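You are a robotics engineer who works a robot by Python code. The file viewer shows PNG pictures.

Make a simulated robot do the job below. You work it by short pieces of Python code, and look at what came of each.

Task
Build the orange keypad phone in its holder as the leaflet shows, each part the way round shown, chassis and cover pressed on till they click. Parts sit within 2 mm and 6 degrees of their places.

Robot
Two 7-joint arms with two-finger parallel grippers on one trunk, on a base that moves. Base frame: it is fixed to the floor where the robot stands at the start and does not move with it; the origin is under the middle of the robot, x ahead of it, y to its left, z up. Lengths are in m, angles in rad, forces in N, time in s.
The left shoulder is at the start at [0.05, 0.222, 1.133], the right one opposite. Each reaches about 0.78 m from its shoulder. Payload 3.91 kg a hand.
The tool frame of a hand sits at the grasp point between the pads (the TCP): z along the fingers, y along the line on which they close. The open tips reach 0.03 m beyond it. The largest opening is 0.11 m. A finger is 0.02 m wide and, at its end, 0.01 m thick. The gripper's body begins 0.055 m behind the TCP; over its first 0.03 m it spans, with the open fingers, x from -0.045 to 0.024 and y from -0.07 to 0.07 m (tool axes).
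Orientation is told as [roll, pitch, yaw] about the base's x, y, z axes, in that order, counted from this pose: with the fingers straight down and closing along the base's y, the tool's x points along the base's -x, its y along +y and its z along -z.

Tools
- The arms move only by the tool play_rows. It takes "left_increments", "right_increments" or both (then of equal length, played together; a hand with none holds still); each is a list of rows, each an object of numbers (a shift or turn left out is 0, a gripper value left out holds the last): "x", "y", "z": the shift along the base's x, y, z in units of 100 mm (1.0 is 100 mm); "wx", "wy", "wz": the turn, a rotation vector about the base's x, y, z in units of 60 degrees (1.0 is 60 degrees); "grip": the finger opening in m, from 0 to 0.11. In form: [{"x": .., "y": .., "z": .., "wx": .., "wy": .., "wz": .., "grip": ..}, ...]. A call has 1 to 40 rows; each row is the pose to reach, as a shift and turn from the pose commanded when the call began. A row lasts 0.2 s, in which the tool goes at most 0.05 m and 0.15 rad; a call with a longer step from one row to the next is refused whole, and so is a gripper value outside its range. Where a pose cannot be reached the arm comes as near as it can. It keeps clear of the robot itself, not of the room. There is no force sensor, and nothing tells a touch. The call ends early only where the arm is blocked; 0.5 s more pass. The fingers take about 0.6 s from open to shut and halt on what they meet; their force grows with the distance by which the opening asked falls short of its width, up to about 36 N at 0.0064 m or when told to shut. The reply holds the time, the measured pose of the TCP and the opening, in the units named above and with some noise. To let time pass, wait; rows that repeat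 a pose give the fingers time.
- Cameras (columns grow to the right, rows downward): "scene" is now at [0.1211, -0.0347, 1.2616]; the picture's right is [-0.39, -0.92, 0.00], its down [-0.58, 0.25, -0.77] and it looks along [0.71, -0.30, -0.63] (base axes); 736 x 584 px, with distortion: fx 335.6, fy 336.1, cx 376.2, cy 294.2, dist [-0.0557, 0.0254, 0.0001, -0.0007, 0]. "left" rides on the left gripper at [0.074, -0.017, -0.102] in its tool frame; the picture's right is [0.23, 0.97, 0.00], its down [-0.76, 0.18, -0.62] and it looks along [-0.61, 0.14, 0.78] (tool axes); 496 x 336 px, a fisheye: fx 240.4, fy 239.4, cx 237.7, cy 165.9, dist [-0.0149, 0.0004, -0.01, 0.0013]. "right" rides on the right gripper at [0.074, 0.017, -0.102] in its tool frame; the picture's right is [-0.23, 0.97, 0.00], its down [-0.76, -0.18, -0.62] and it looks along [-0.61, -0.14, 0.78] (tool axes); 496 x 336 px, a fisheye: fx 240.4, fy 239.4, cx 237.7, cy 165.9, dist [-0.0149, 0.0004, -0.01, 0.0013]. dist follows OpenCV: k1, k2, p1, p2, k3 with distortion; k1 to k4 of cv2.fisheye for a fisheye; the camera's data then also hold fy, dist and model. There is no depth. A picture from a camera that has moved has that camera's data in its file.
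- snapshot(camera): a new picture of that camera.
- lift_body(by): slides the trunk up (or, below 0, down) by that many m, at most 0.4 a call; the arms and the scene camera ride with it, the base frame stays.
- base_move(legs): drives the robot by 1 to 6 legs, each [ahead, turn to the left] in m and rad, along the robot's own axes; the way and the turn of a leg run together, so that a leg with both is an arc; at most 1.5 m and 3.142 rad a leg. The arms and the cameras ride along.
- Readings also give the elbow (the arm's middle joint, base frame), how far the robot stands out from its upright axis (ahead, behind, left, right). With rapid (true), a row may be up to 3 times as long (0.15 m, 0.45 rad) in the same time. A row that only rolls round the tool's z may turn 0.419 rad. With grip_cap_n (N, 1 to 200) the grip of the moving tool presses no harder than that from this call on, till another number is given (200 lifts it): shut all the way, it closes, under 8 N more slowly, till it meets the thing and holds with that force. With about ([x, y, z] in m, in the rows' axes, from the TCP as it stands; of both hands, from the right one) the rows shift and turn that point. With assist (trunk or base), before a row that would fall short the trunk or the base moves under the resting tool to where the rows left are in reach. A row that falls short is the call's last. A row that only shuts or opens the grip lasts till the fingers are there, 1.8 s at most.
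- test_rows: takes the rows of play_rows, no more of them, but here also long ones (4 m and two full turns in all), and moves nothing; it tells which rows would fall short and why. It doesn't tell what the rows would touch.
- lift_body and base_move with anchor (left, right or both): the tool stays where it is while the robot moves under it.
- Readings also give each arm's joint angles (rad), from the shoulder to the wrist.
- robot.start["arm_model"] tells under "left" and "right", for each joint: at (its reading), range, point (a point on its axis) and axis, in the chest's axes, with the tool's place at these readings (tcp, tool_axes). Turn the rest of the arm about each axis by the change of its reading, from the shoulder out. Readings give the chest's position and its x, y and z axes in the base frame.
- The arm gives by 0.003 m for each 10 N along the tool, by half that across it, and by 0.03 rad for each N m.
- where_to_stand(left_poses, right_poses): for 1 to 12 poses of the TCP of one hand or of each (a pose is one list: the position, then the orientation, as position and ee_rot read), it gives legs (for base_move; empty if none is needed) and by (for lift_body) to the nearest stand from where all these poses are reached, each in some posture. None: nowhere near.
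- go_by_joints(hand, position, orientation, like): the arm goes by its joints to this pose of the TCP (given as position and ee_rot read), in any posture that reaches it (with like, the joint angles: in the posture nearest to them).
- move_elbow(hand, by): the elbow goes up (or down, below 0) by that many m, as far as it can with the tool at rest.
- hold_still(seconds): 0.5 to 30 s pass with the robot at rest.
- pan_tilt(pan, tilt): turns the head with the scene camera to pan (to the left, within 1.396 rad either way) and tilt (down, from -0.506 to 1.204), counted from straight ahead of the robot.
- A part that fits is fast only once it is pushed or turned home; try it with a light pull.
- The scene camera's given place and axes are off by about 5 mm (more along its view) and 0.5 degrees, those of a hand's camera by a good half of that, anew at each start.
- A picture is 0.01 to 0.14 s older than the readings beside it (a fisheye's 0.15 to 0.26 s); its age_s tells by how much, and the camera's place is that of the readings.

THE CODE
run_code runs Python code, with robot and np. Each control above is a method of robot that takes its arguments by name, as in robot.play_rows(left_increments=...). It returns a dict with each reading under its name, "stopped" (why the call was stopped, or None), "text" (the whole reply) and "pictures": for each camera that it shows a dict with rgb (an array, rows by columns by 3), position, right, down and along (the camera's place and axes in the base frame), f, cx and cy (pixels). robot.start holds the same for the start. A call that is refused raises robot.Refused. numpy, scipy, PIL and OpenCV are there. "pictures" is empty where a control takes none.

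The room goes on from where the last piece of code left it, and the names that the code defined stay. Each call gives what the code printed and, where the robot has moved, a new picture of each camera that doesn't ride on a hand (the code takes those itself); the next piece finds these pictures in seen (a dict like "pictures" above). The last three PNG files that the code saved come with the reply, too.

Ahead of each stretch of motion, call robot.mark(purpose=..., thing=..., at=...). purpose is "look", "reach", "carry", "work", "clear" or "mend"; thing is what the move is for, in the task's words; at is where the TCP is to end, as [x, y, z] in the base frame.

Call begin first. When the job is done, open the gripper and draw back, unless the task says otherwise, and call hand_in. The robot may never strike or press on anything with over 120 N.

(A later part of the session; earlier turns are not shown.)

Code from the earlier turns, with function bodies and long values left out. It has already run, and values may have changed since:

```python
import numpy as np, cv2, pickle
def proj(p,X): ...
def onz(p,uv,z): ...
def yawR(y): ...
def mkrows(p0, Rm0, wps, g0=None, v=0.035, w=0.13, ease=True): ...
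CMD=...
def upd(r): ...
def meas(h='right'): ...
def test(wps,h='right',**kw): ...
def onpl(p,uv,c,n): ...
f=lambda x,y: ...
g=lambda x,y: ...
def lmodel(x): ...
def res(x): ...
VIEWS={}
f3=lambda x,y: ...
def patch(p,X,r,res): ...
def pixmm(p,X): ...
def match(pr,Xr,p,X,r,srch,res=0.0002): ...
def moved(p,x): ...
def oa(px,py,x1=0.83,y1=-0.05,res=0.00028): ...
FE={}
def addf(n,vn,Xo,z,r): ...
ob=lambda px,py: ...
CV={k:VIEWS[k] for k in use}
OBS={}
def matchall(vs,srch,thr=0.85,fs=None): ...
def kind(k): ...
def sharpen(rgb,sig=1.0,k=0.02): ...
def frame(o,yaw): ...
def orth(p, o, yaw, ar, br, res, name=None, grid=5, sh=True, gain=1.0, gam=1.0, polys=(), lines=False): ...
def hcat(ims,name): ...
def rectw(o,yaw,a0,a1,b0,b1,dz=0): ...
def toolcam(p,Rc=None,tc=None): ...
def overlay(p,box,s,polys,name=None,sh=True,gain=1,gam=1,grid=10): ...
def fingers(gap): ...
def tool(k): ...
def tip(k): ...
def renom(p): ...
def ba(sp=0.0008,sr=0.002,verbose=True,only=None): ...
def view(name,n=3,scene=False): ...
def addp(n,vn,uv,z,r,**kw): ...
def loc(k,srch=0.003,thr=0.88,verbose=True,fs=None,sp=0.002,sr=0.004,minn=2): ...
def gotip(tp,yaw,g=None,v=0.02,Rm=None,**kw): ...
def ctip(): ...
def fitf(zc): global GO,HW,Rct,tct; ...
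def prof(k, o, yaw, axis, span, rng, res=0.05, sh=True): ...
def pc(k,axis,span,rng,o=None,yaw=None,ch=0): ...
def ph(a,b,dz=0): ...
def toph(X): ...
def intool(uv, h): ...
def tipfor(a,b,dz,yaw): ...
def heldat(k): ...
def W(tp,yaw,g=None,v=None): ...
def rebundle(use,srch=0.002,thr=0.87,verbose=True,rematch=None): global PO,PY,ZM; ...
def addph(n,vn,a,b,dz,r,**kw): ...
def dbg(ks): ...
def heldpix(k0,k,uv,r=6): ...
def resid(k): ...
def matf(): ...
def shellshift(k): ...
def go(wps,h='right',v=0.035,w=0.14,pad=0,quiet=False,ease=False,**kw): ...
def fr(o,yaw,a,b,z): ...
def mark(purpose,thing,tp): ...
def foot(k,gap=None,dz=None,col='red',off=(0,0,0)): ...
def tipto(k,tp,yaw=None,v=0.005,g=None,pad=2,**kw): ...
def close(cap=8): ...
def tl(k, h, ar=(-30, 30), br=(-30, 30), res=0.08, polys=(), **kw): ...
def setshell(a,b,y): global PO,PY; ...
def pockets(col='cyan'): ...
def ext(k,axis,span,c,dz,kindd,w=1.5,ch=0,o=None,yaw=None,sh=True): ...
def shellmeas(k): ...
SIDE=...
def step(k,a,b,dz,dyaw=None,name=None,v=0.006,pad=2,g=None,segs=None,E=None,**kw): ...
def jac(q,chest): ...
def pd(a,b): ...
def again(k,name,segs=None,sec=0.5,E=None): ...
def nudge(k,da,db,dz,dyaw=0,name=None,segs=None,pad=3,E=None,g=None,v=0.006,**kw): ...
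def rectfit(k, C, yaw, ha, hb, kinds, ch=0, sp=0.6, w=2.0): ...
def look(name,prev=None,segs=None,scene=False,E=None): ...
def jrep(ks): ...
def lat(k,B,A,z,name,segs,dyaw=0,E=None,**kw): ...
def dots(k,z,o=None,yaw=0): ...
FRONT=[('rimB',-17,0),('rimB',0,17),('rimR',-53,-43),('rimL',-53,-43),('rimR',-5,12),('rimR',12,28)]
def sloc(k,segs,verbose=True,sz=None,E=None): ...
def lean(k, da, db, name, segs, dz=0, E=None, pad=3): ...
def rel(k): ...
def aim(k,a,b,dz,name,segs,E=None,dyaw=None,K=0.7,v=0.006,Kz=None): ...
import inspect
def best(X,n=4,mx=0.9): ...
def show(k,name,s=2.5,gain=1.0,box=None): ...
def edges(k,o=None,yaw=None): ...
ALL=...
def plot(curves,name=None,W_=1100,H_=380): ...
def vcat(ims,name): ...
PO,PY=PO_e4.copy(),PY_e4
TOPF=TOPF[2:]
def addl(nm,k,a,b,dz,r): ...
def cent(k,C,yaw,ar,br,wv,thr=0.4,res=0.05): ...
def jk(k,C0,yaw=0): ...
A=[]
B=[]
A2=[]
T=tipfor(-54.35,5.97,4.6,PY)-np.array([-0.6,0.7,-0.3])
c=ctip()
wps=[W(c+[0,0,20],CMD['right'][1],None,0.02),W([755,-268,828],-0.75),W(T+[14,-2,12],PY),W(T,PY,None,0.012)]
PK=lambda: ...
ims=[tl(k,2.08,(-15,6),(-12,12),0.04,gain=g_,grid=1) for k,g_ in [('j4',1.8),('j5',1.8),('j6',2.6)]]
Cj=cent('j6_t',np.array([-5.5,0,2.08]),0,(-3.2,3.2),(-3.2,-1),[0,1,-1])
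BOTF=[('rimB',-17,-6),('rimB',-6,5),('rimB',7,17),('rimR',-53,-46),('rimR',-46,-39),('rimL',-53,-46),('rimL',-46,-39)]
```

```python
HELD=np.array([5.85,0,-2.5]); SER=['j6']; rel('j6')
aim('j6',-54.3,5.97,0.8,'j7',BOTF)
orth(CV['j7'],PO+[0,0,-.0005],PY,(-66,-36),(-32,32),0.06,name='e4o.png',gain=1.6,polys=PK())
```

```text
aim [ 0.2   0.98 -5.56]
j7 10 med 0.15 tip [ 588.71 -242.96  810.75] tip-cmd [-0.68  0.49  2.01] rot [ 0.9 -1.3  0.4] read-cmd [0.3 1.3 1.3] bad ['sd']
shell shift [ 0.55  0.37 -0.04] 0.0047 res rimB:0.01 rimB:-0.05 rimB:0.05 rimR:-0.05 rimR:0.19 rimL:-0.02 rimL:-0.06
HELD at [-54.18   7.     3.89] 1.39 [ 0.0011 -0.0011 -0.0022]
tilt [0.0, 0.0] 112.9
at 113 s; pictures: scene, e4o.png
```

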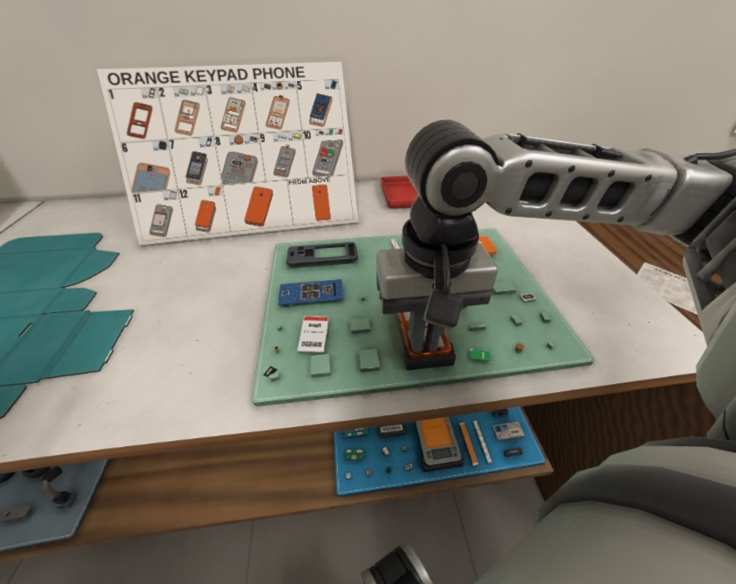

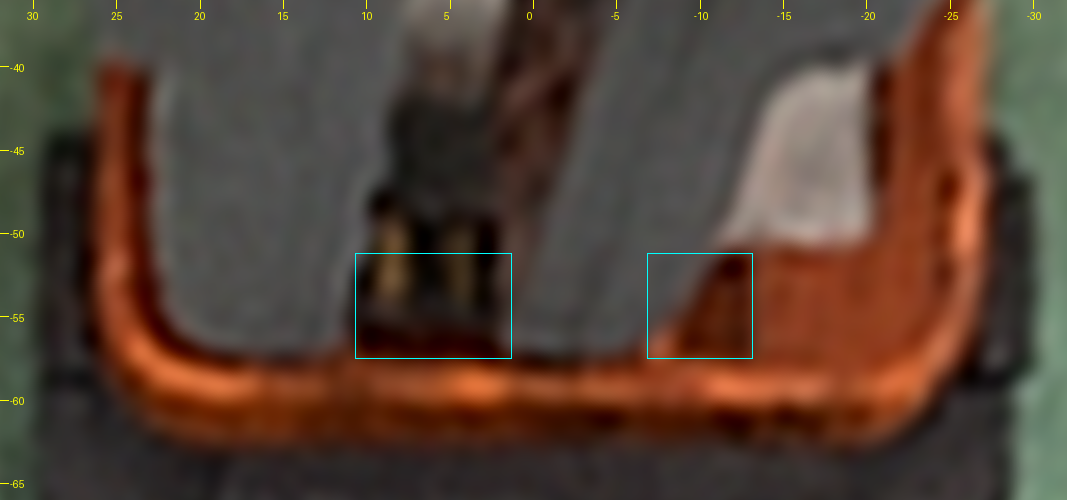

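```python
lat('j7',0,-1.0,-1.08,'j8',BOTF)
orth(CV['j8'],PO+[0,0,-.0005],PY,(-66,-36),(-32,32),0.06,name='e4o.png',gain=1.6,polys=PK())
```

```text
t 113.8 stop None err [-0.9  0.6  0.8] rerr [-0.001  0.002  0.003] gap 0.008 q [ 1.38  1.18 -1.27  2.37  1.61 -1.71  1.6 ] chest z 1.0052 tilt [0.0, 0.0]
j8 10 med 0.19 tip [ 588.34 -244.41  809.27] tip-cmd [-0.73 -0.01  1.61] rot [ 1.3 -0.9  1. ] read-cmd [-0.9  0.6  0.8] bad ['sd']
shell shift [0.48 0.5  0.  ] 0.0061 res rimB:-0.03 rimB:0.01 rimB:0.02 rimR:-0.02 rimR:-0.00 rimL:-0.07 rimL:0.09
HELD at [-54.23   5.45   2.37] -0.13 [ 0.0014 -0.0006 -0.0031]
  moved B,A,z [ 0.12 -1.49 -1.48]
at 114 s; pictures: scene, e4o.png
```

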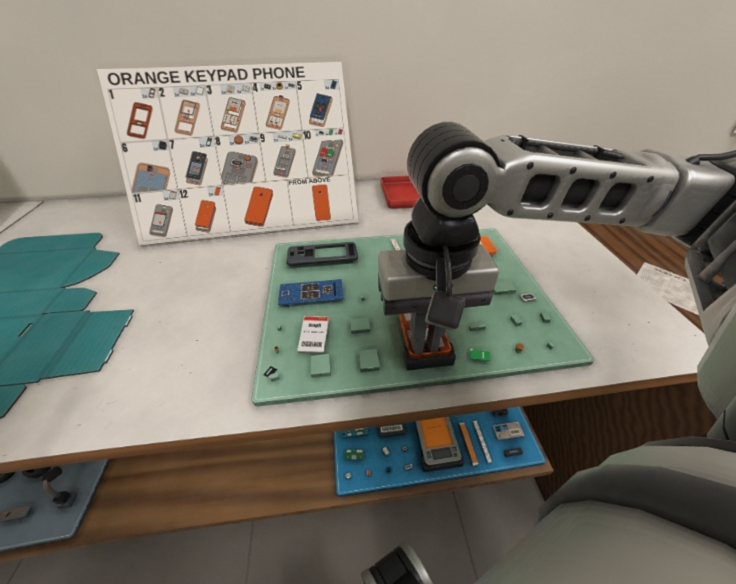

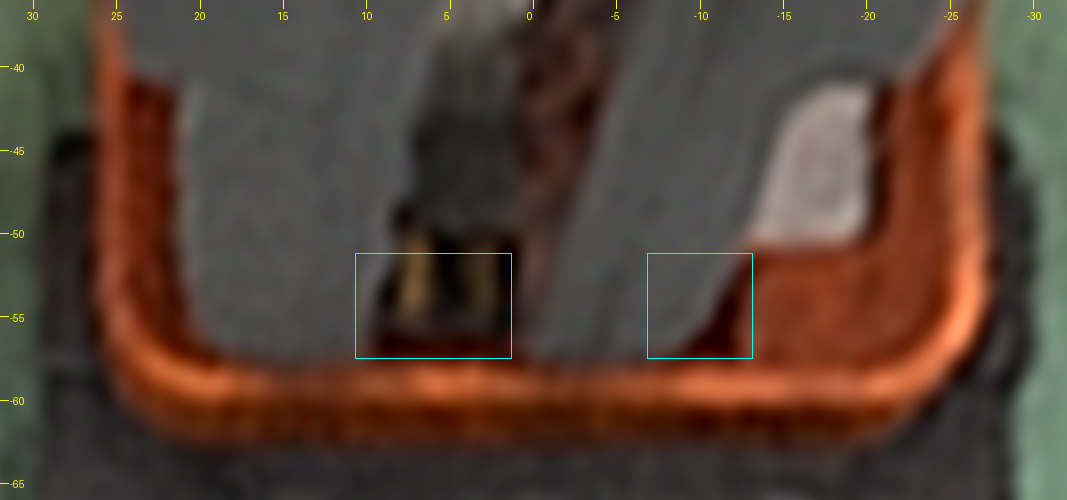

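```python
mark('clear','charging jack',ctip())
go([W(ctip(),CMD['right'][1],0.0122)],pad=2)
look('j9','j8',BOTF)
orth(CV['j9'],PO+[0,0,-.0005],PY,(-66,-36),(-32,32),0.06,name='e4o.png',gain=1.8,polys=PK())
```

```text
t 114.8 stop None err [-0.9  0.6  0.9] rerr [-0.001  0.002  0.003] gap 0.0118 q [ 1.38  1.18 -1.27  2.37  1.61 -1.71  1.6 ] chest z 1.0052 tilt [0.0, 0.0]
j9 11 med 0.21 tip [ 588.4  -244.29  809.31] tip-cmd [-0.66  0.11  1.65] rot [-0.  -1.3  0.4] read-cmd [-0.9  0.6  0.9] bad ['sd']
shell shift [0.44 0.86 0.19] 0.0093 res rimB:-0.03 rimB:0.03 rimB:0.01 rimR:-0.04 rimR:-0.04 rimL:-0.02 rimL:0.12
HELD at [-54.13   5.4    2.21] -0.28 [ 0.0002 -0.0013 -0.0068]
at 115 s; pictures: scene, e4o.png
```

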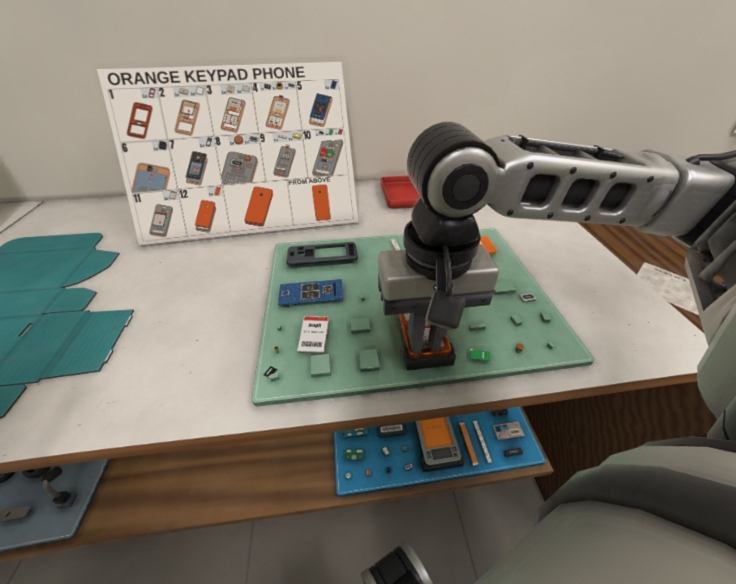

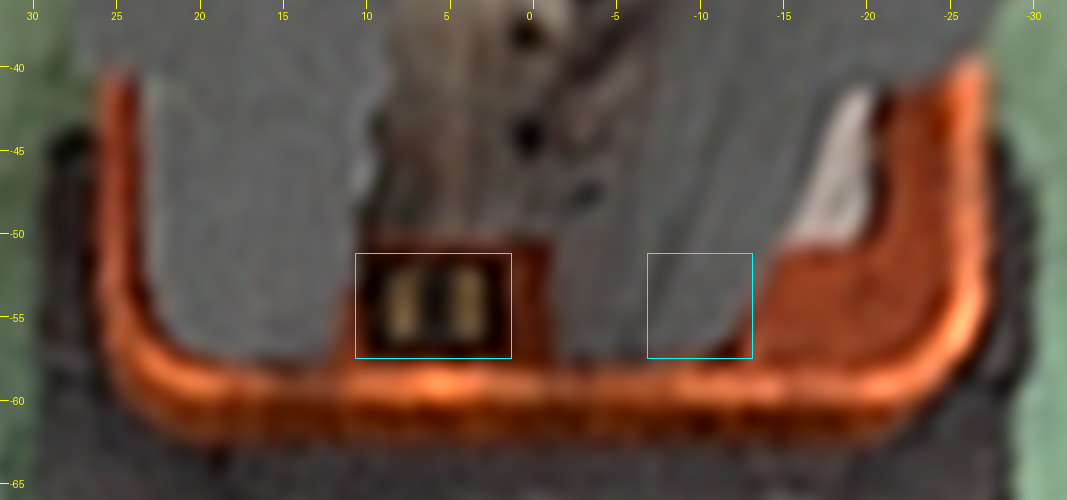

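```python
setshell(0.45,0.5,0.003)
yw=PY; T=fr([650.6,-69.7],yw,5,0,806)+[1,0.5,-1]
c=ctip()
wps=[W(c+[1,0,11],CMD['right'][1],0.0122,0.015),W([615,-170,830],yw),W(T+[-2,-6,12],yw),W(T,yw,None,0.015)]
print(test(wps))
mark('reach','microphone',[T[0],T[1],797])
r=go(wps,pad=2)
look('m1')
show('m1','e1.png')
orth(CV['m1'],[.6506,-.0697,.7985],yw,(-15,20),(-22,22),0.05,name='e1o.png',polys=foot('m1',dz=798.5),gain=1.3)
```

```text
every row is in reach
t 116.9 stop None err [ 0.2  3.3 -1.4] rerr [-0.001  0.002  0.002] gap 0.0118 q [ 1.44  0.5  -1.35  1.8   1.49 -1.75  1.7 ] chest z 1.0052 tilt [0.0, -0.0001]
m1 5 med 0.2 tip [656.84 -68.66 807.13] tip-cmd [0.31 1.4  2.13] rot [ 2.1 -1.1  2.1] read-cmd [ 0.2  3.3 -1.4] bad ['bat_t']
at 117 s; pictures: scene, e1.png, e1o.png
```

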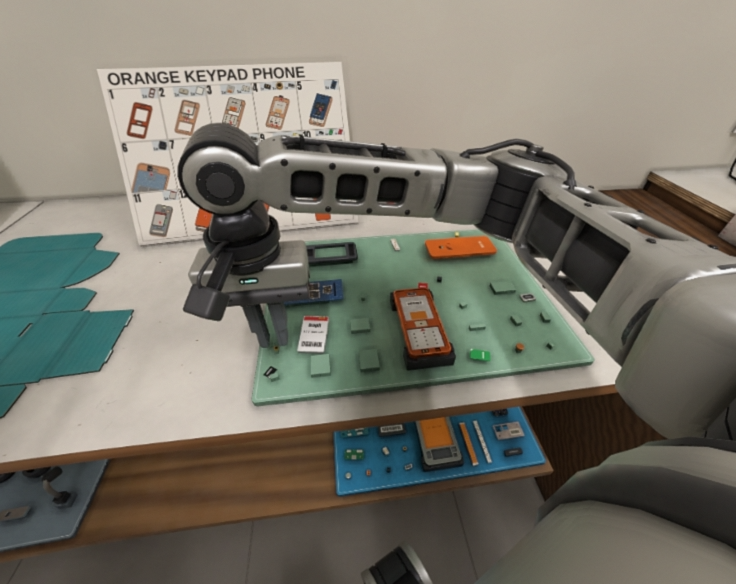

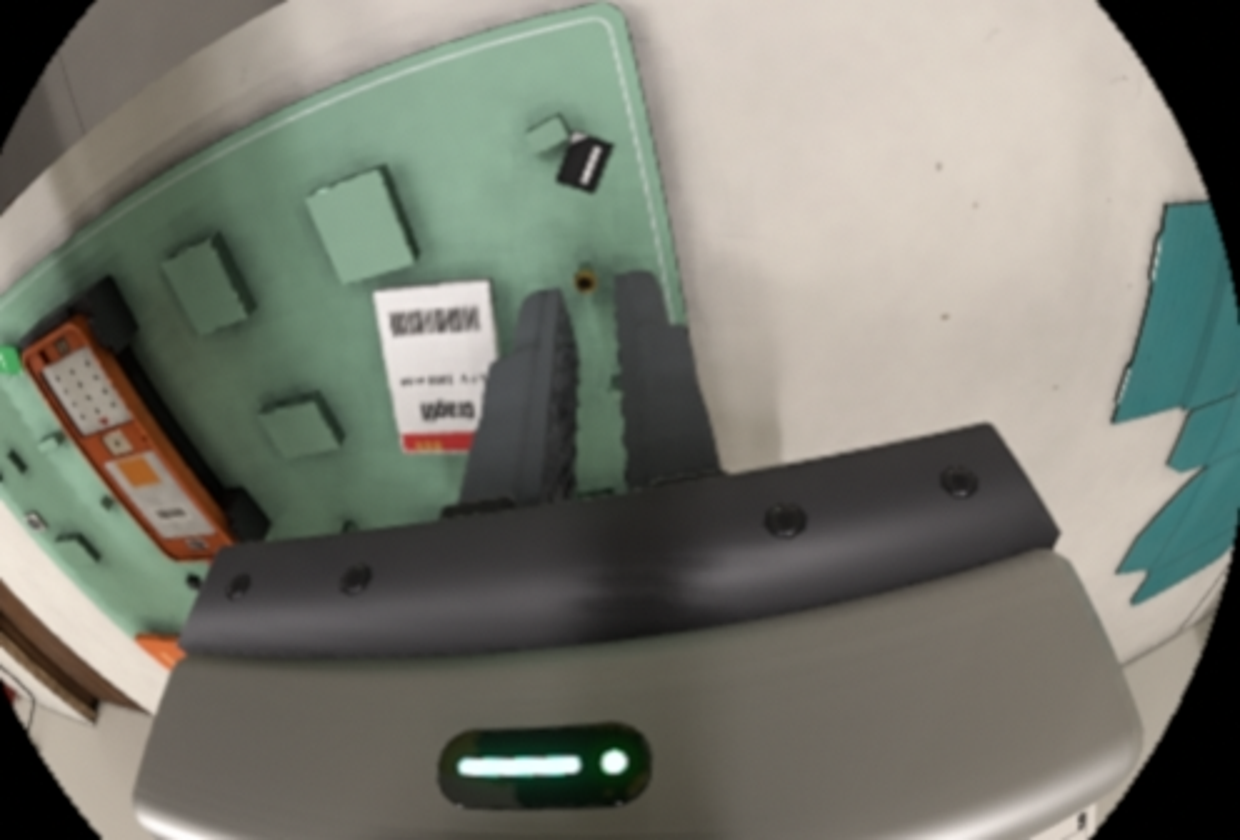

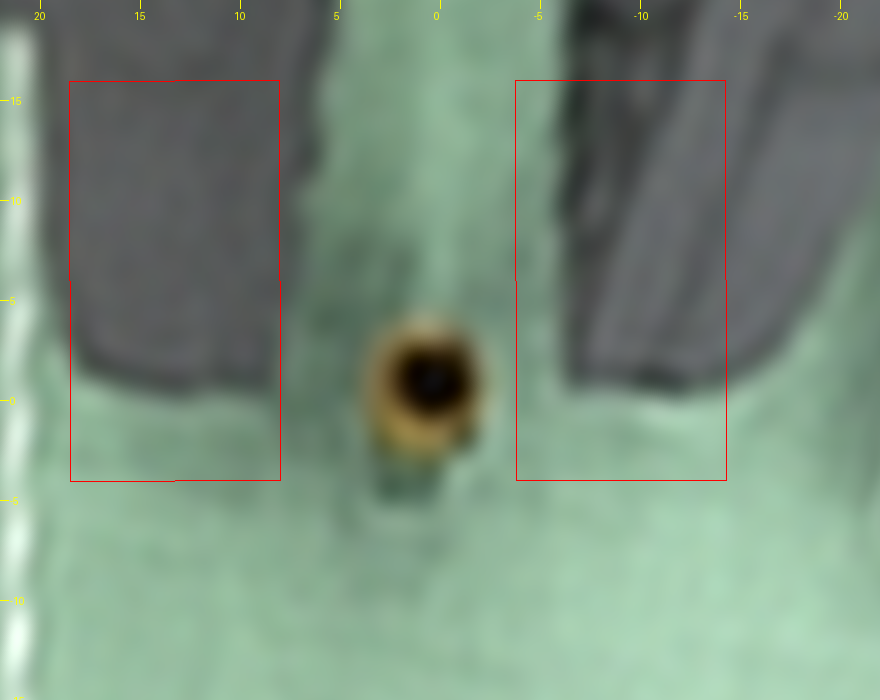

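```python
C0=fr([650.6,-69.7],yw,1.0,0.4,798.5)
a_,b_,_=cent('m1',C0,yw,(-2.5,2.5),(-2.5,2.5),[-1,-1,0],thr=0.6); C0=fr(C0,yw,a_,b_,798.5); print(C0)
d=C0-CV['m1']['position']*1000; d/=-d[2]
ims=[]
for k in ['j6','j9','k13','n10','k6','e4']:
    u=proj(CV[k],C0/1000)[0]; box=(int(u[0])-9,int(u[1])-9,int(u[0])+10,int(u[1])+10)
    ims.append(overlay(CV[k],box,16,[(np.array([(C0-d*dz)/1000]),col) for dz,col in [(0,'red'),(2,'cyan'),(-2,'yellow'),(-9.9,'white')]],gain=1.3,grid=None))
hcat(ims,'mic.png')
orth(CV['m1'],C0/1000,yw,(-9,6),(-6,6),0.02,name='e1o.png',gain=1.3,grid=1)
```

```text
[651.53714188 -69.52660017 798.5       ]
at 117 s; pictures: mic.png, e1o.png
```

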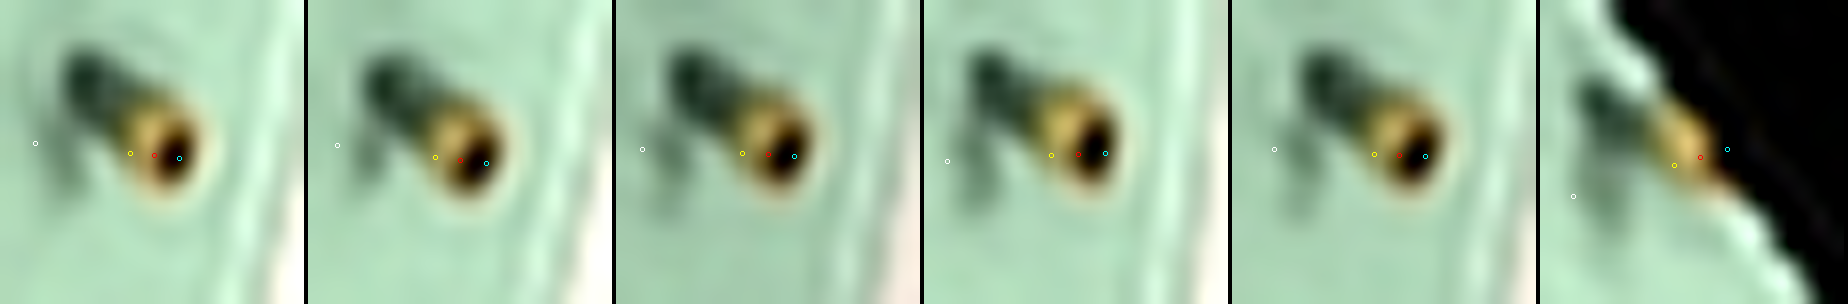

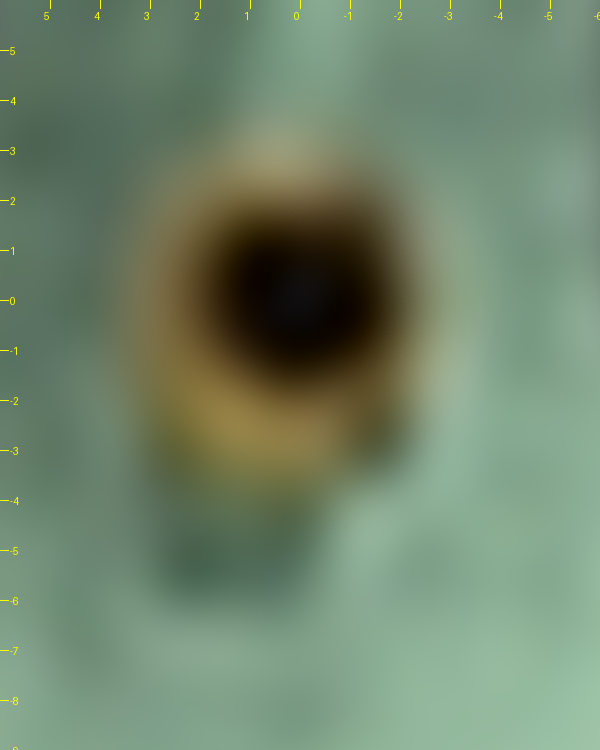

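```python
C=C0-d*0.7; print(C)
FE['mic']['gone']=True
T=fr(C,yw,5,0,797.2)
tipto('m1',T,v=0.008,pad=2)
look('m2','m1')
h=799.2-tip('m2')[2]*1000; print(h)
tl('m2',h,(-15,6),(-12,12),0.04,gain=1.5,grid=1,name='e3t.png')
print(cent('m2_t',[-5,0,h],0,(-2.5,2.5),(-2.5,2.5),[-1,-1,0],thr=0.6)[:2])
```

```text
[651.22474171 -69.38593184 799.2       ]
move [-0.69 -1.59 -9.93]
t 117.8 stop None err [ 1.2  2.3 -0.4] rerr [-0.001  0.     0.002] gap 0.0118 q [ 1.42  0.5  -1.36  1.82  1.48 -1.74  1.71] chest z 1.0052 tilt [0.0, 0.0]
m2 5 med 0.42 tip [656.24 -70.14 796.79] tip-cmd [0.4  1.51 1.73] rot [1.1 0.7 2. ] read-cmd [ 1.2  2.3 -0.4] bad ['bat_bar', 'bat_r']
2.405868085143652
(np.float64(0.04421532450980781), np.float64(0.3570111742049884))
at 118 s; pictures: scene, e3t.png
```

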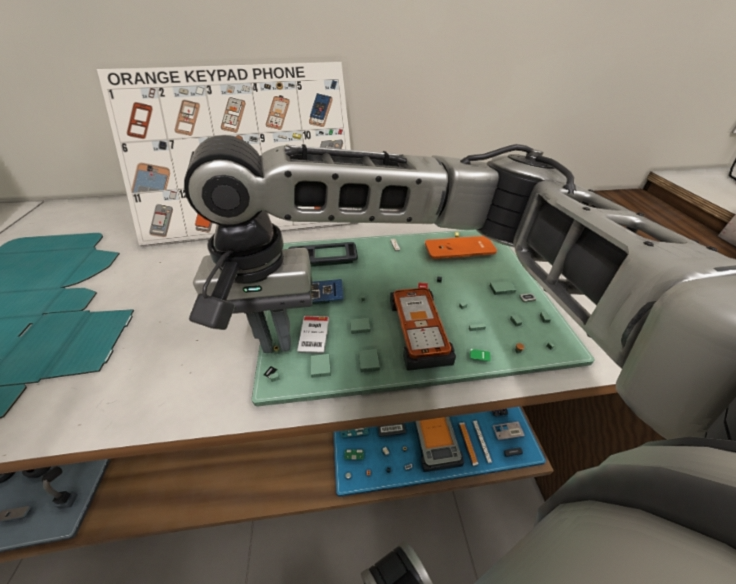

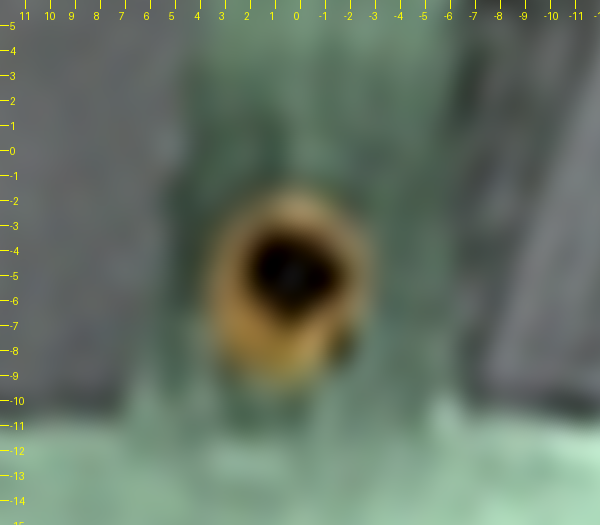

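```python
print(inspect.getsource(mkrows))
go([W(ctip(),CMD['right'][1],0.0036)],pad=2,grip_cap_n=3.5)
look('m3','m2')
ims=[tl(k,h,(-15,6),(-12,12),0.04,gain=1.8,grid=1) for k in ['m2','m3']]
hcat(ims,'e3t.png')
```

```text
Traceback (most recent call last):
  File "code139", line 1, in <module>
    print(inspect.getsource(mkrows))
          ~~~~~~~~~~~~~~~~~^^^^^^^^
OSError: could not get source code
at 118 s; pictures: none, as the robot has not moved
```

```python
print(mkrows(CMD['right'][0],CMD['right'][1],[W(ctip(),CMD['right'][1],0.0036)],CMD['right'][2]))
go([W(ctip(),CMD['right'][1],0.0036)],pad=2,grip_cap_n=3.5)
look('m3','m2')
ims=[tl(k,h,(-15,6),(-12,12),0.04,gain=1.8,grid=1) for k in ['m2','m3']]
hcat(ims,'e3t.png')
```

```text
[{'x': 0.0, 'y': 0.0, 'z': 0.0, 'wx': 0.0, 'wy': 0.0, 'wz': 0.0, 'grip': 0.0036}]
t 119.3 stop None err [ 1.4  2.8 -0.6] rerr [-0.001  0.     0.002] gap 0.0051 q [ 1.42  0.5  -1.36  1.81  1.48 -1.74  1.7 ] chest z 1.0052 tilt [0.0, 0.0]
m3 5 med 0.11 tip [656.09 -69.87 796.08] tip-cmd [0.25 1.78 1.02] rot [1.1 0.  2.1] read-cmd [ 1.4  2.8 -0.6] bad ['bat_t', 'bat_r']
at 119 s; pictures: scene, e3t.png
```

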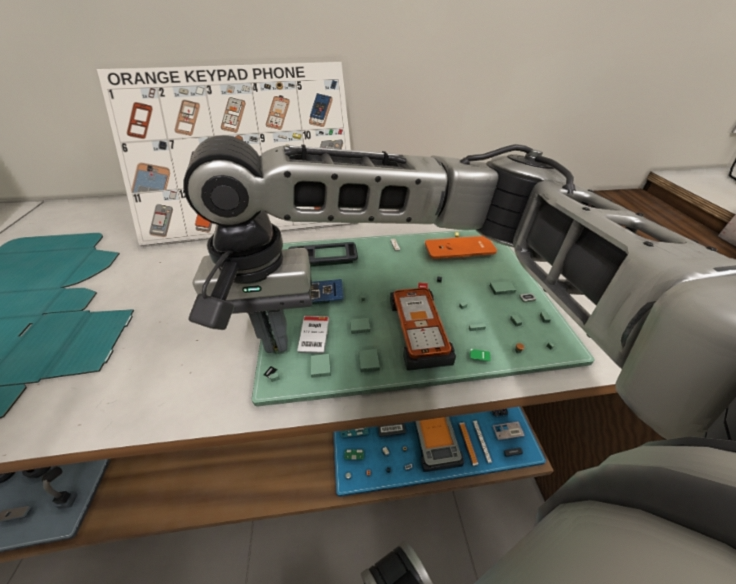

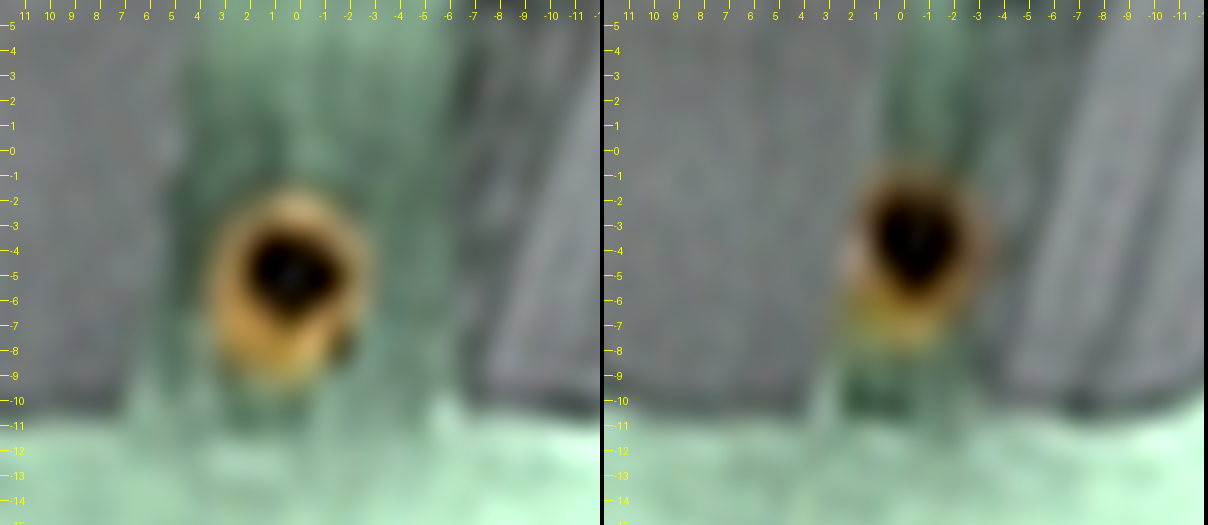

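```python
HELD=np.array([4.75,0,-4.7])
T=tipfor(-54.35,-10,6.0,PY)-np.array([-0.7,0.1,1.6]); c=ctip()
wps=[W(c+[0,0,20],CMD['right'][1],None,0.02),W([632,-120,828],PY),W(T+[3,14,12],PY),W(T,PY,None,0.012)]
print(test(wps))
mark('carry','microphone',tipfor(-54.35,-10,2.3,PY))
go(wps,pad=3)
MICF=[('rimB',-17,-6),('rimB',-6,5),('rimB',7,17),('rimL',-53,-43),('rimL',-43,-33),('rimL',-33,-20),('rimL',-20,-5)]
look('m4',None,MICF)
show('m4','e4.png')
orth(CV['m4'],PO+[0,0,-.0005],PY,(-66,-30),(-32,32),0.06,name='e4o.png',gain=1.4,polys=PK())
ims=[tl(k,2.4,(-15,6),(-12,12),0.04,gain=2.2,grid=1) for k in ['m2','m3','m4']]
hcat(ims,'e3t.png')
```

```text
every row is in reach
t 121.8 stop None err [-0.6  2.1 -0.6] rerr [-0.001  0.     0.002] gap 0.0051 q [ 1.36  1.23 -1.22  2.38  1.64 -1.73  1.56] chest z 1.0057 tilt [0.0, 0.0]
m4 10 med 0.2 tip [ 585.06 -258.43  814.51] tip-cmd [-0.12  0.93  0.71] rot [ 1.5 -0.   0.7] read-cmd [-0.6  2.1 -0.6] bad ['sd']
shell shift [ 0.53  0.1  -0.  ] -0.0005 res rimB:0.03 rimB:0.02 rimB:-0.05 rimL:0.12 rimL:-0.09 rimL:-0.04 rimL:0.02
HELD at [-53.97  -8.88   9.81] 5.11 [0.0015 0.0002 0.0042]
at 122 s; pictures: scene, e4.png, e4o.png, e3t.png
```

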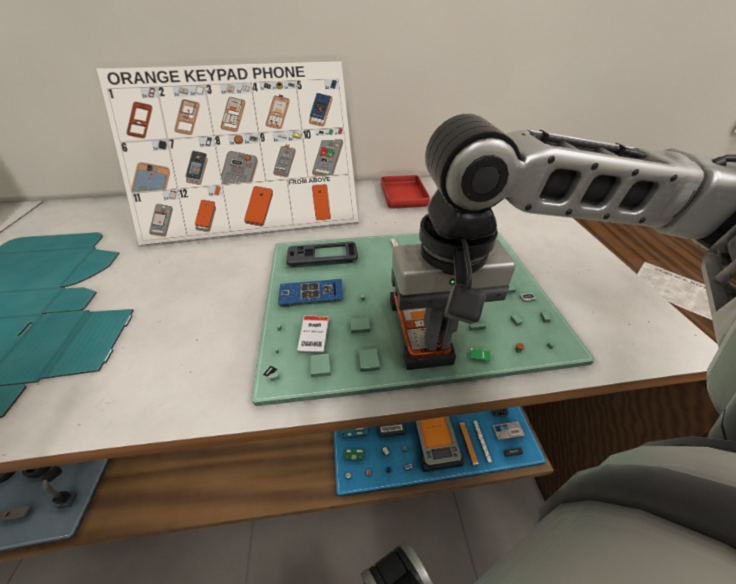

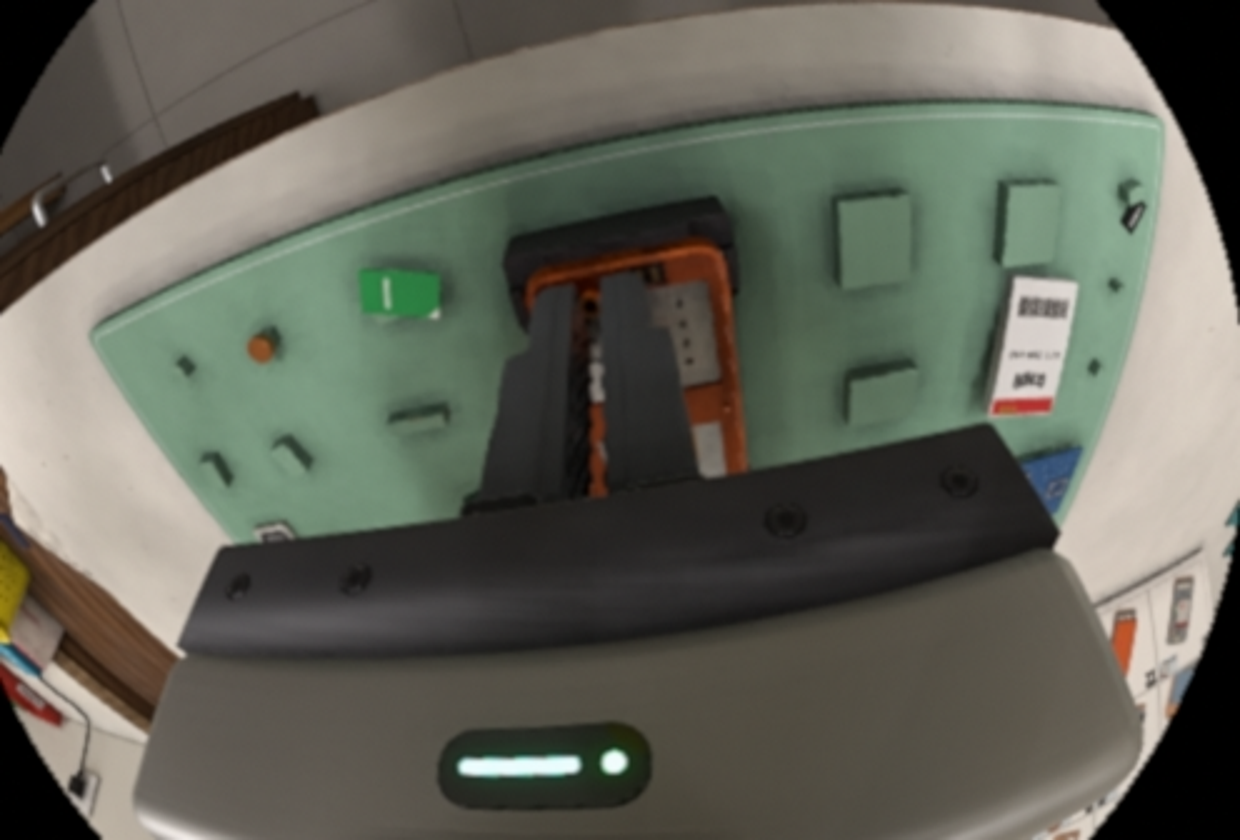

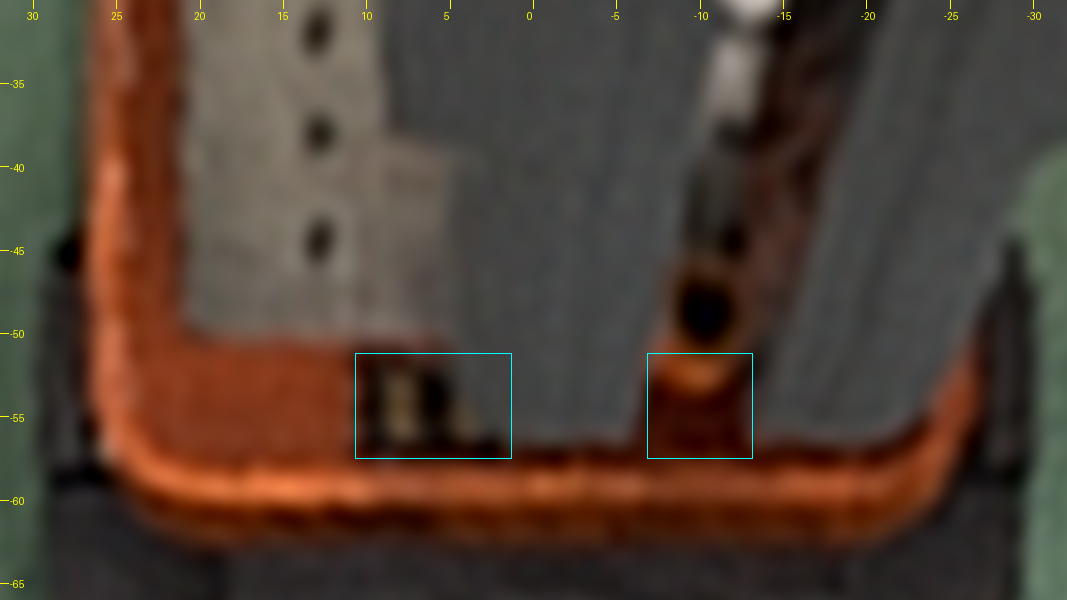

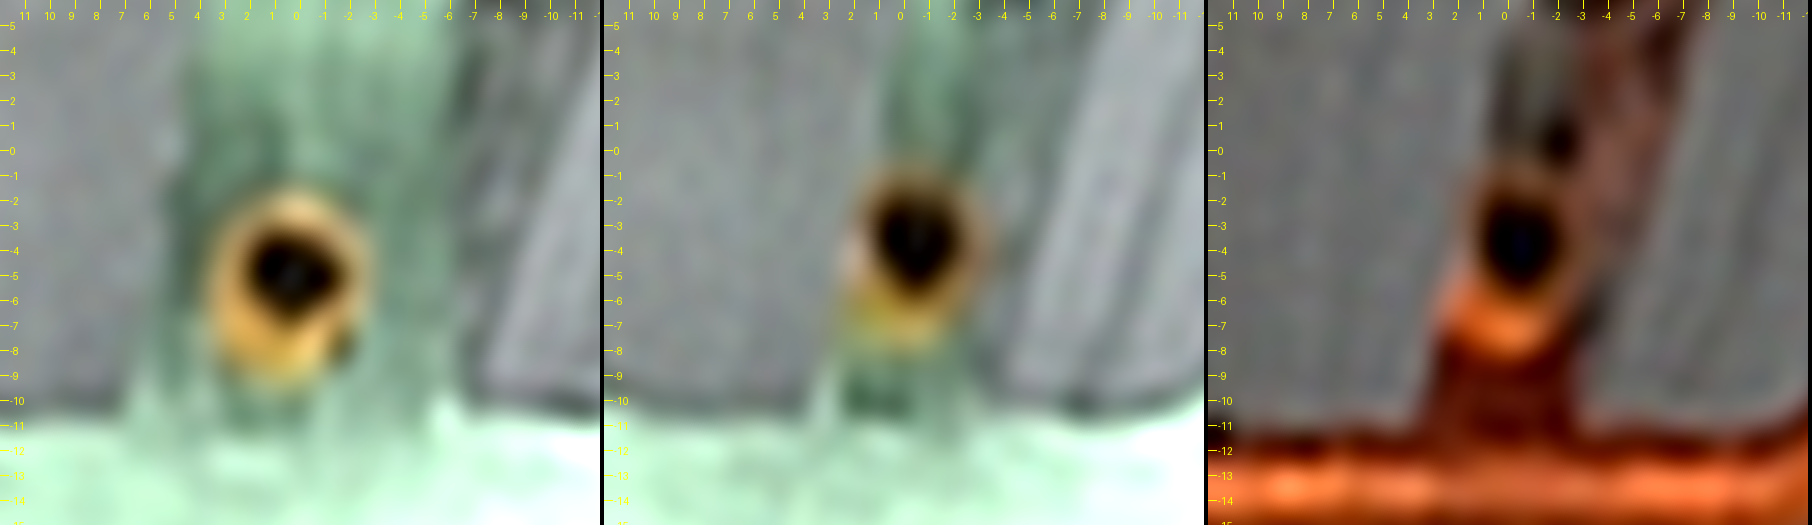

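```python
tmp=[]
for nm,uv,z,r in [('t1',(585/2.5,162/2.5),789.5,0.008),('t2',(340/2.5,270/2.5),795.6,0.006),('t3',(378/2.5,172/2.5),795.6,0.006),('t4',(435/2.5,322/2.5),797.2,0.007),('t5',(200/2.5,322/2.5),795.6,0.007),('t6',(298/2.5,425/2.5),795.6,0.009),('t7',(118/2.5,440/2.5),808.5,0.008),('t8',(603/2.5,25/2.5),788.6,0.007),('t9',(1125/2.5,410/2.5),786.5,0.01)]:
    addp(nm,'m1',uv,z/1000,r,sz=0.1); FE[nm]['n']=3; tmp.append(nm)
for k in ['m2','m3']:
    loc(k,fs=tmp,thr=0.85); print([n for n in tmp if (k,n) in OBS]); p_,R_=tool(k); print('mic in tool',(R_.T@(C-tip(k)*1000)).round(2), (R_.T@(onz(CV[k],proj(CV[k],C/1000)[0],0.7992)[0]*1000-tip(k)*1000)).round(2))
for n in tmp: FE[n]['gone']=True
for k in ['m2','m3','m4']: print(np.round(cent(k+'_t',[-4.2,0,2.4],0,(-2.6,2.6),(-2.2,2.0),[-1,-1,0],thr=0.75)[:2],2))
```

```text
m2 8 med 0.12 tip [656.09 -70.31 797.09] tip-cmd [0.25 1.33 2.02] rot [ 4.9 -4.   2.6] read-cmd [ 1.2  2.3 -0.4] bad []
['t1', 't2', 't3', 't4', 't5', 't6', 't7', 't9']
mic in tool [ 4.94  0.1  -2.13] [ 4.94  0.1  -2.13]
m3 7 med 0.07 tip [655.91 -69.95 796.64] tip-cmd [0.07 1.7  1.57] rot [ 4.4 -3.9  2.7] read-cmd [ 1.4  2.8 -0.6] bad []
['t1', 't2', 't3', 't4', 't5', 't7', 't9']
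mic in tool [ 4.7  -0.23 -2.58] [ 4.7  -0.23 -2.58]
[-0.75  0.37]
[ 0.5 -0.5]
[ 0.5  -0.52]
at 122 s; pictures: none, as the robot has not moved
```

```python
HELD=np.array([4.55,-0.15,-4.3]); SER=['m4']; rel('m4'); print(VIEWS['m4']['hp'])
aim('m4',-54.3,-10,2.7,'m5',MICF)
orth(CV['m5'],PO+[0,0,-.0005],PY,(-66,-36),(-32,32),0.06,name='e4o.png',gain=1.6,polys=PK())
```

```text
[-53.77  -9.03   5.11]
aim [-0.53 -0.97 -2.41]
m5 10 med 0.21 tip [ 584.85 -258.34  812.48] tip-cmd [0.35 1.88 1.09] rot [ 0.8 -1.3 -0.2] read-cmd [0.5 2.  0.1] bad ['sd']
shell shift [0.45 0.07 0.  ] -0.0029 res rimB:0.01 rimB:-0.03 rimB:0.02 rimL:0.10 rimL:-0.23 rimL:0.01 rimL:0.03
HELD at [-53.9   -9.08   7.37] 3.08 [ 0.001  -0.0012  0.0057]
tilt [0.0, 0.0] 122.7
at 123 s; pictures: scene, e4o.png
```

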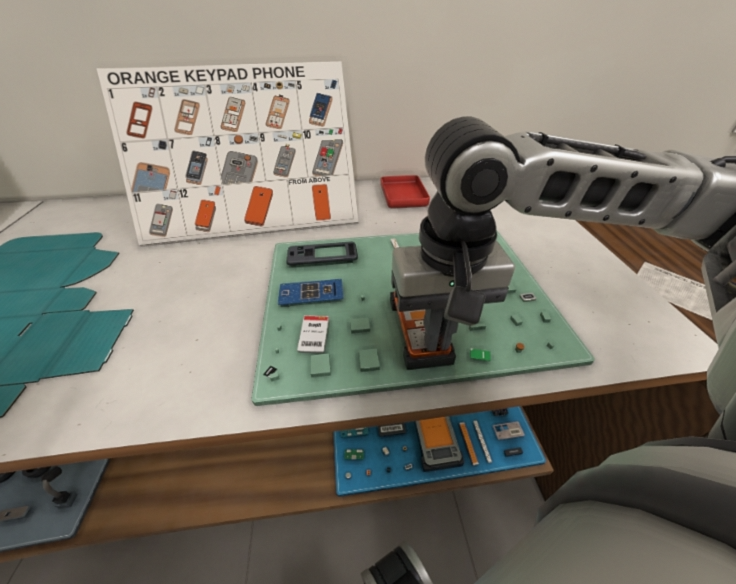

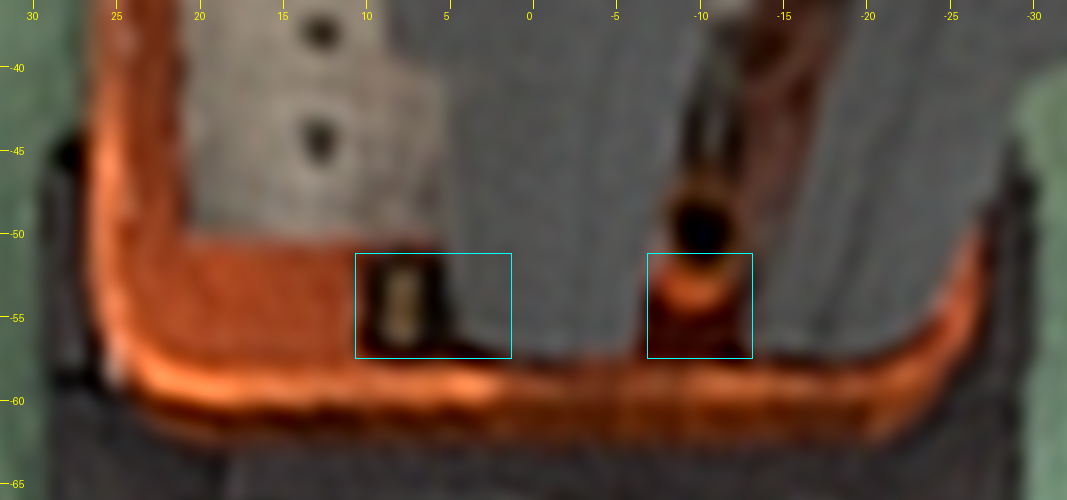

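```python
aim('m5',-54.25,-10.05,2.1,'m6',MICF,K=0.85)
orth(CV['m6'],PO+[0,0,-.0005],PY,(-66,-36),(-32,32),0.06,name='e4o.png',gain=1.6,polys=PK())
```

```text
aim [-0.29 -0.83 -0.92]
m6 10 med 0.26 tip [ 583.39 -260.14  811.55] tip-cmd [-0.68  0.85  1.09] rot [ 2.1 -2.7  0.2] read-cmd [ 0.   0.4 -0.1] bad []
shell shift [ 0.13 -0.16 -0.  ] -0.0046 res rimB:-0.00 rimB:-0.29 rimB:0.28 rimL:0.02 rimL:-0.05 rimL:-0.12 rimL:0.17
HELD at [-54.69 -10.98   6.44] 2.15 [ 0.0025 -0.0023  0.0078]
tilt [0.0, 0.0] 123.6
at 124 s; pictures: scene, e4o.png
```

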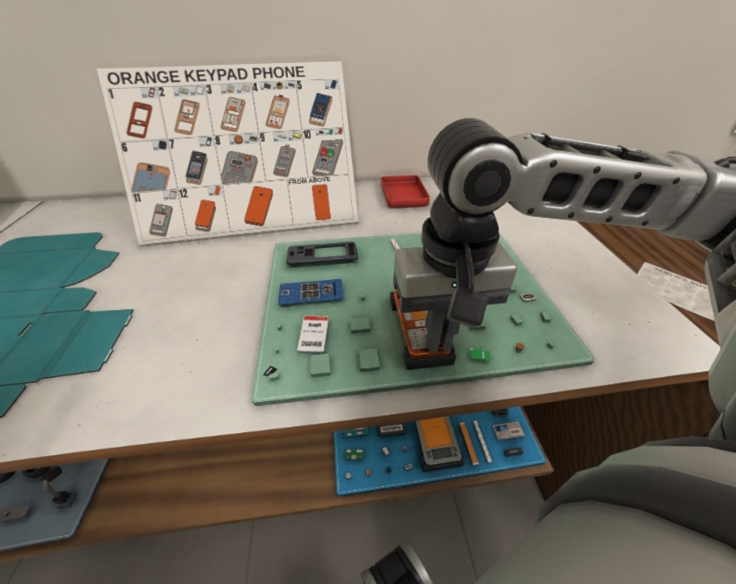

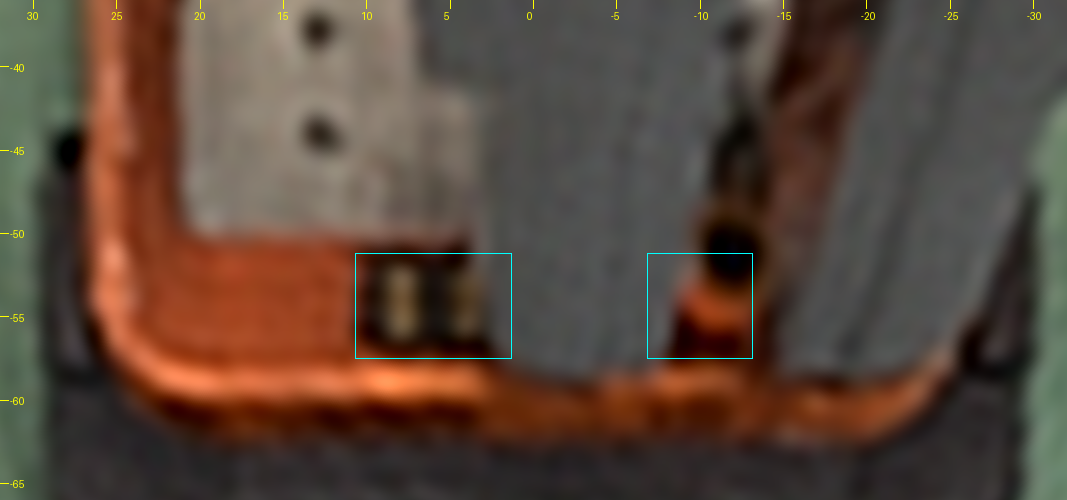

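```python
MICF=[('rimB',4,10),('rimB',10,17),('rimL',-53,-43),('rimL',-43,-33),('rimL',-33,-20),('rimL',-20,-5),('rimL',-5,12)]
for k in ['m4','m5','m6']:
    sloc(k,MICF); print(rel(k), 'kB',ext(k,'a',(12,19),-50.3,-1.6,'up',ch=2),'jL',ext(k,'b',(-56,-53),10.65,-0.5,'up'),'kL',ext(k,'b',(-48,-36),21,-1.6,'down',ch=2),'jN',ext(k,'a',(8.5,10),-51.2,-0.5,'up'))
sloc('k13',FRONT[:4]); k='k13'; print('kB',ext(k,'a',(12,19),-50.3,-1.6,'up',ch=2),'jL',ext(k,'b',(-56,-53),10.65,-0.5,'up'),'kL',ext(k,'b',(-48,-36),21,-1.6,'down',ch=2))
sloc('k13',MICF[:3]);print('kB',ext(k,'a',(12,19),-50.3,-1.6,'up',ch=2),'jL',ext(k,'b',(-56,-53),10.65,-0.5,'up'),'kL',ext(k,'b',(-48,-36),21,-1.6,'down',ch=2))
sloc('m6',MICF)
```

```text
shell shift [ 0.5   0.13 -0.  ] 0.0001 res rimB:0.01 rimB:-0.01 rimL:0.11 rimL:-0.08 rimL:-0.07 rimL:0.00 rimL:0.04
[-53.74  -9.04   5.11] kB -49.92 jL 10.45 kL 21.1 jN -50.66
shell shift [ 0.46  0.07 -0.  ] -0.0033 res rimB:0.05 rimB:-0.05 rimL:0.09 rimL:-0.21 rimL:0.02 rimL:0.06 rimL:-0.03
[-53.91  -9.1    3.08] kB -50.1 jL 10.29 kL 21.06 jN -51.14
shell shift [ 0.45  0.07 -0.  ] 0.0016 res rimB:-0.02 rimB:0.02 rimL:0.08 rimL:0.00 rimL:-0.18 rimL:-0.02 rimL:0.07
[-55.08 -10.87   2.15] kB -49.88 jL 10.63 kL 21.32 jN -50.94
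shell shift [0.4  0.39 0.09] 0.0013 res rimB:-0.00 rimB:0.00 rimR:-0.04 rimL:0.04
kB -49.74 jL 10.79 kL 20.98
shell shift [0.42 0.45 0.09] 0.0022 res rimB:-0.00 rimB:0.00 rimL:-0.00
kB -49.76 jL 10.77 kL 20.94
shell shift [0.41 0.07 0.09] 0.0018 res rimB:-0.02 rimB:0.02 rimL:0.10 rimL:-0.02 rimL:-0.18 rimL:-0.02 rimL:0.08
at 124 s; pictures: none, as the robot has not moved
```

```python
aim('m6',-54.45,-10.0,3.1,'m7',MICF,dyaw=0.25,K=0.6,v=0.004)
orth(CV['m7'],PO+[0,0,-.0005],PY,(-66,-36),(-32,32),0.06,name='e4o.png',gain=1.6,polys=PK())
```

```text
aim [0.34 0.64 1.01]
m7 6 med 0.24 tip [ 583.92 -257.94  812.04] tip-cmd [-0.6   1.35  0.57] rot [ 2.  -6.7 -0.3] read-cmd [ 0.1  1.6 -0.8] bad []
shell shift [0.49 0.78 0.09] 0.0093 res rimB:0.06 rimB:-0.06 rimL:0.10 rimL:0.03 rimL:-0.23 rimL:-0.62 rimL:0.27
HELD at [-54.89 -10.01   6.82] 2.55 [ 0.0015 -0.0068  0.2418]
tilt [0.0, 0.0] 124.7
at 125 s; pictures: scene, e4o.png
```

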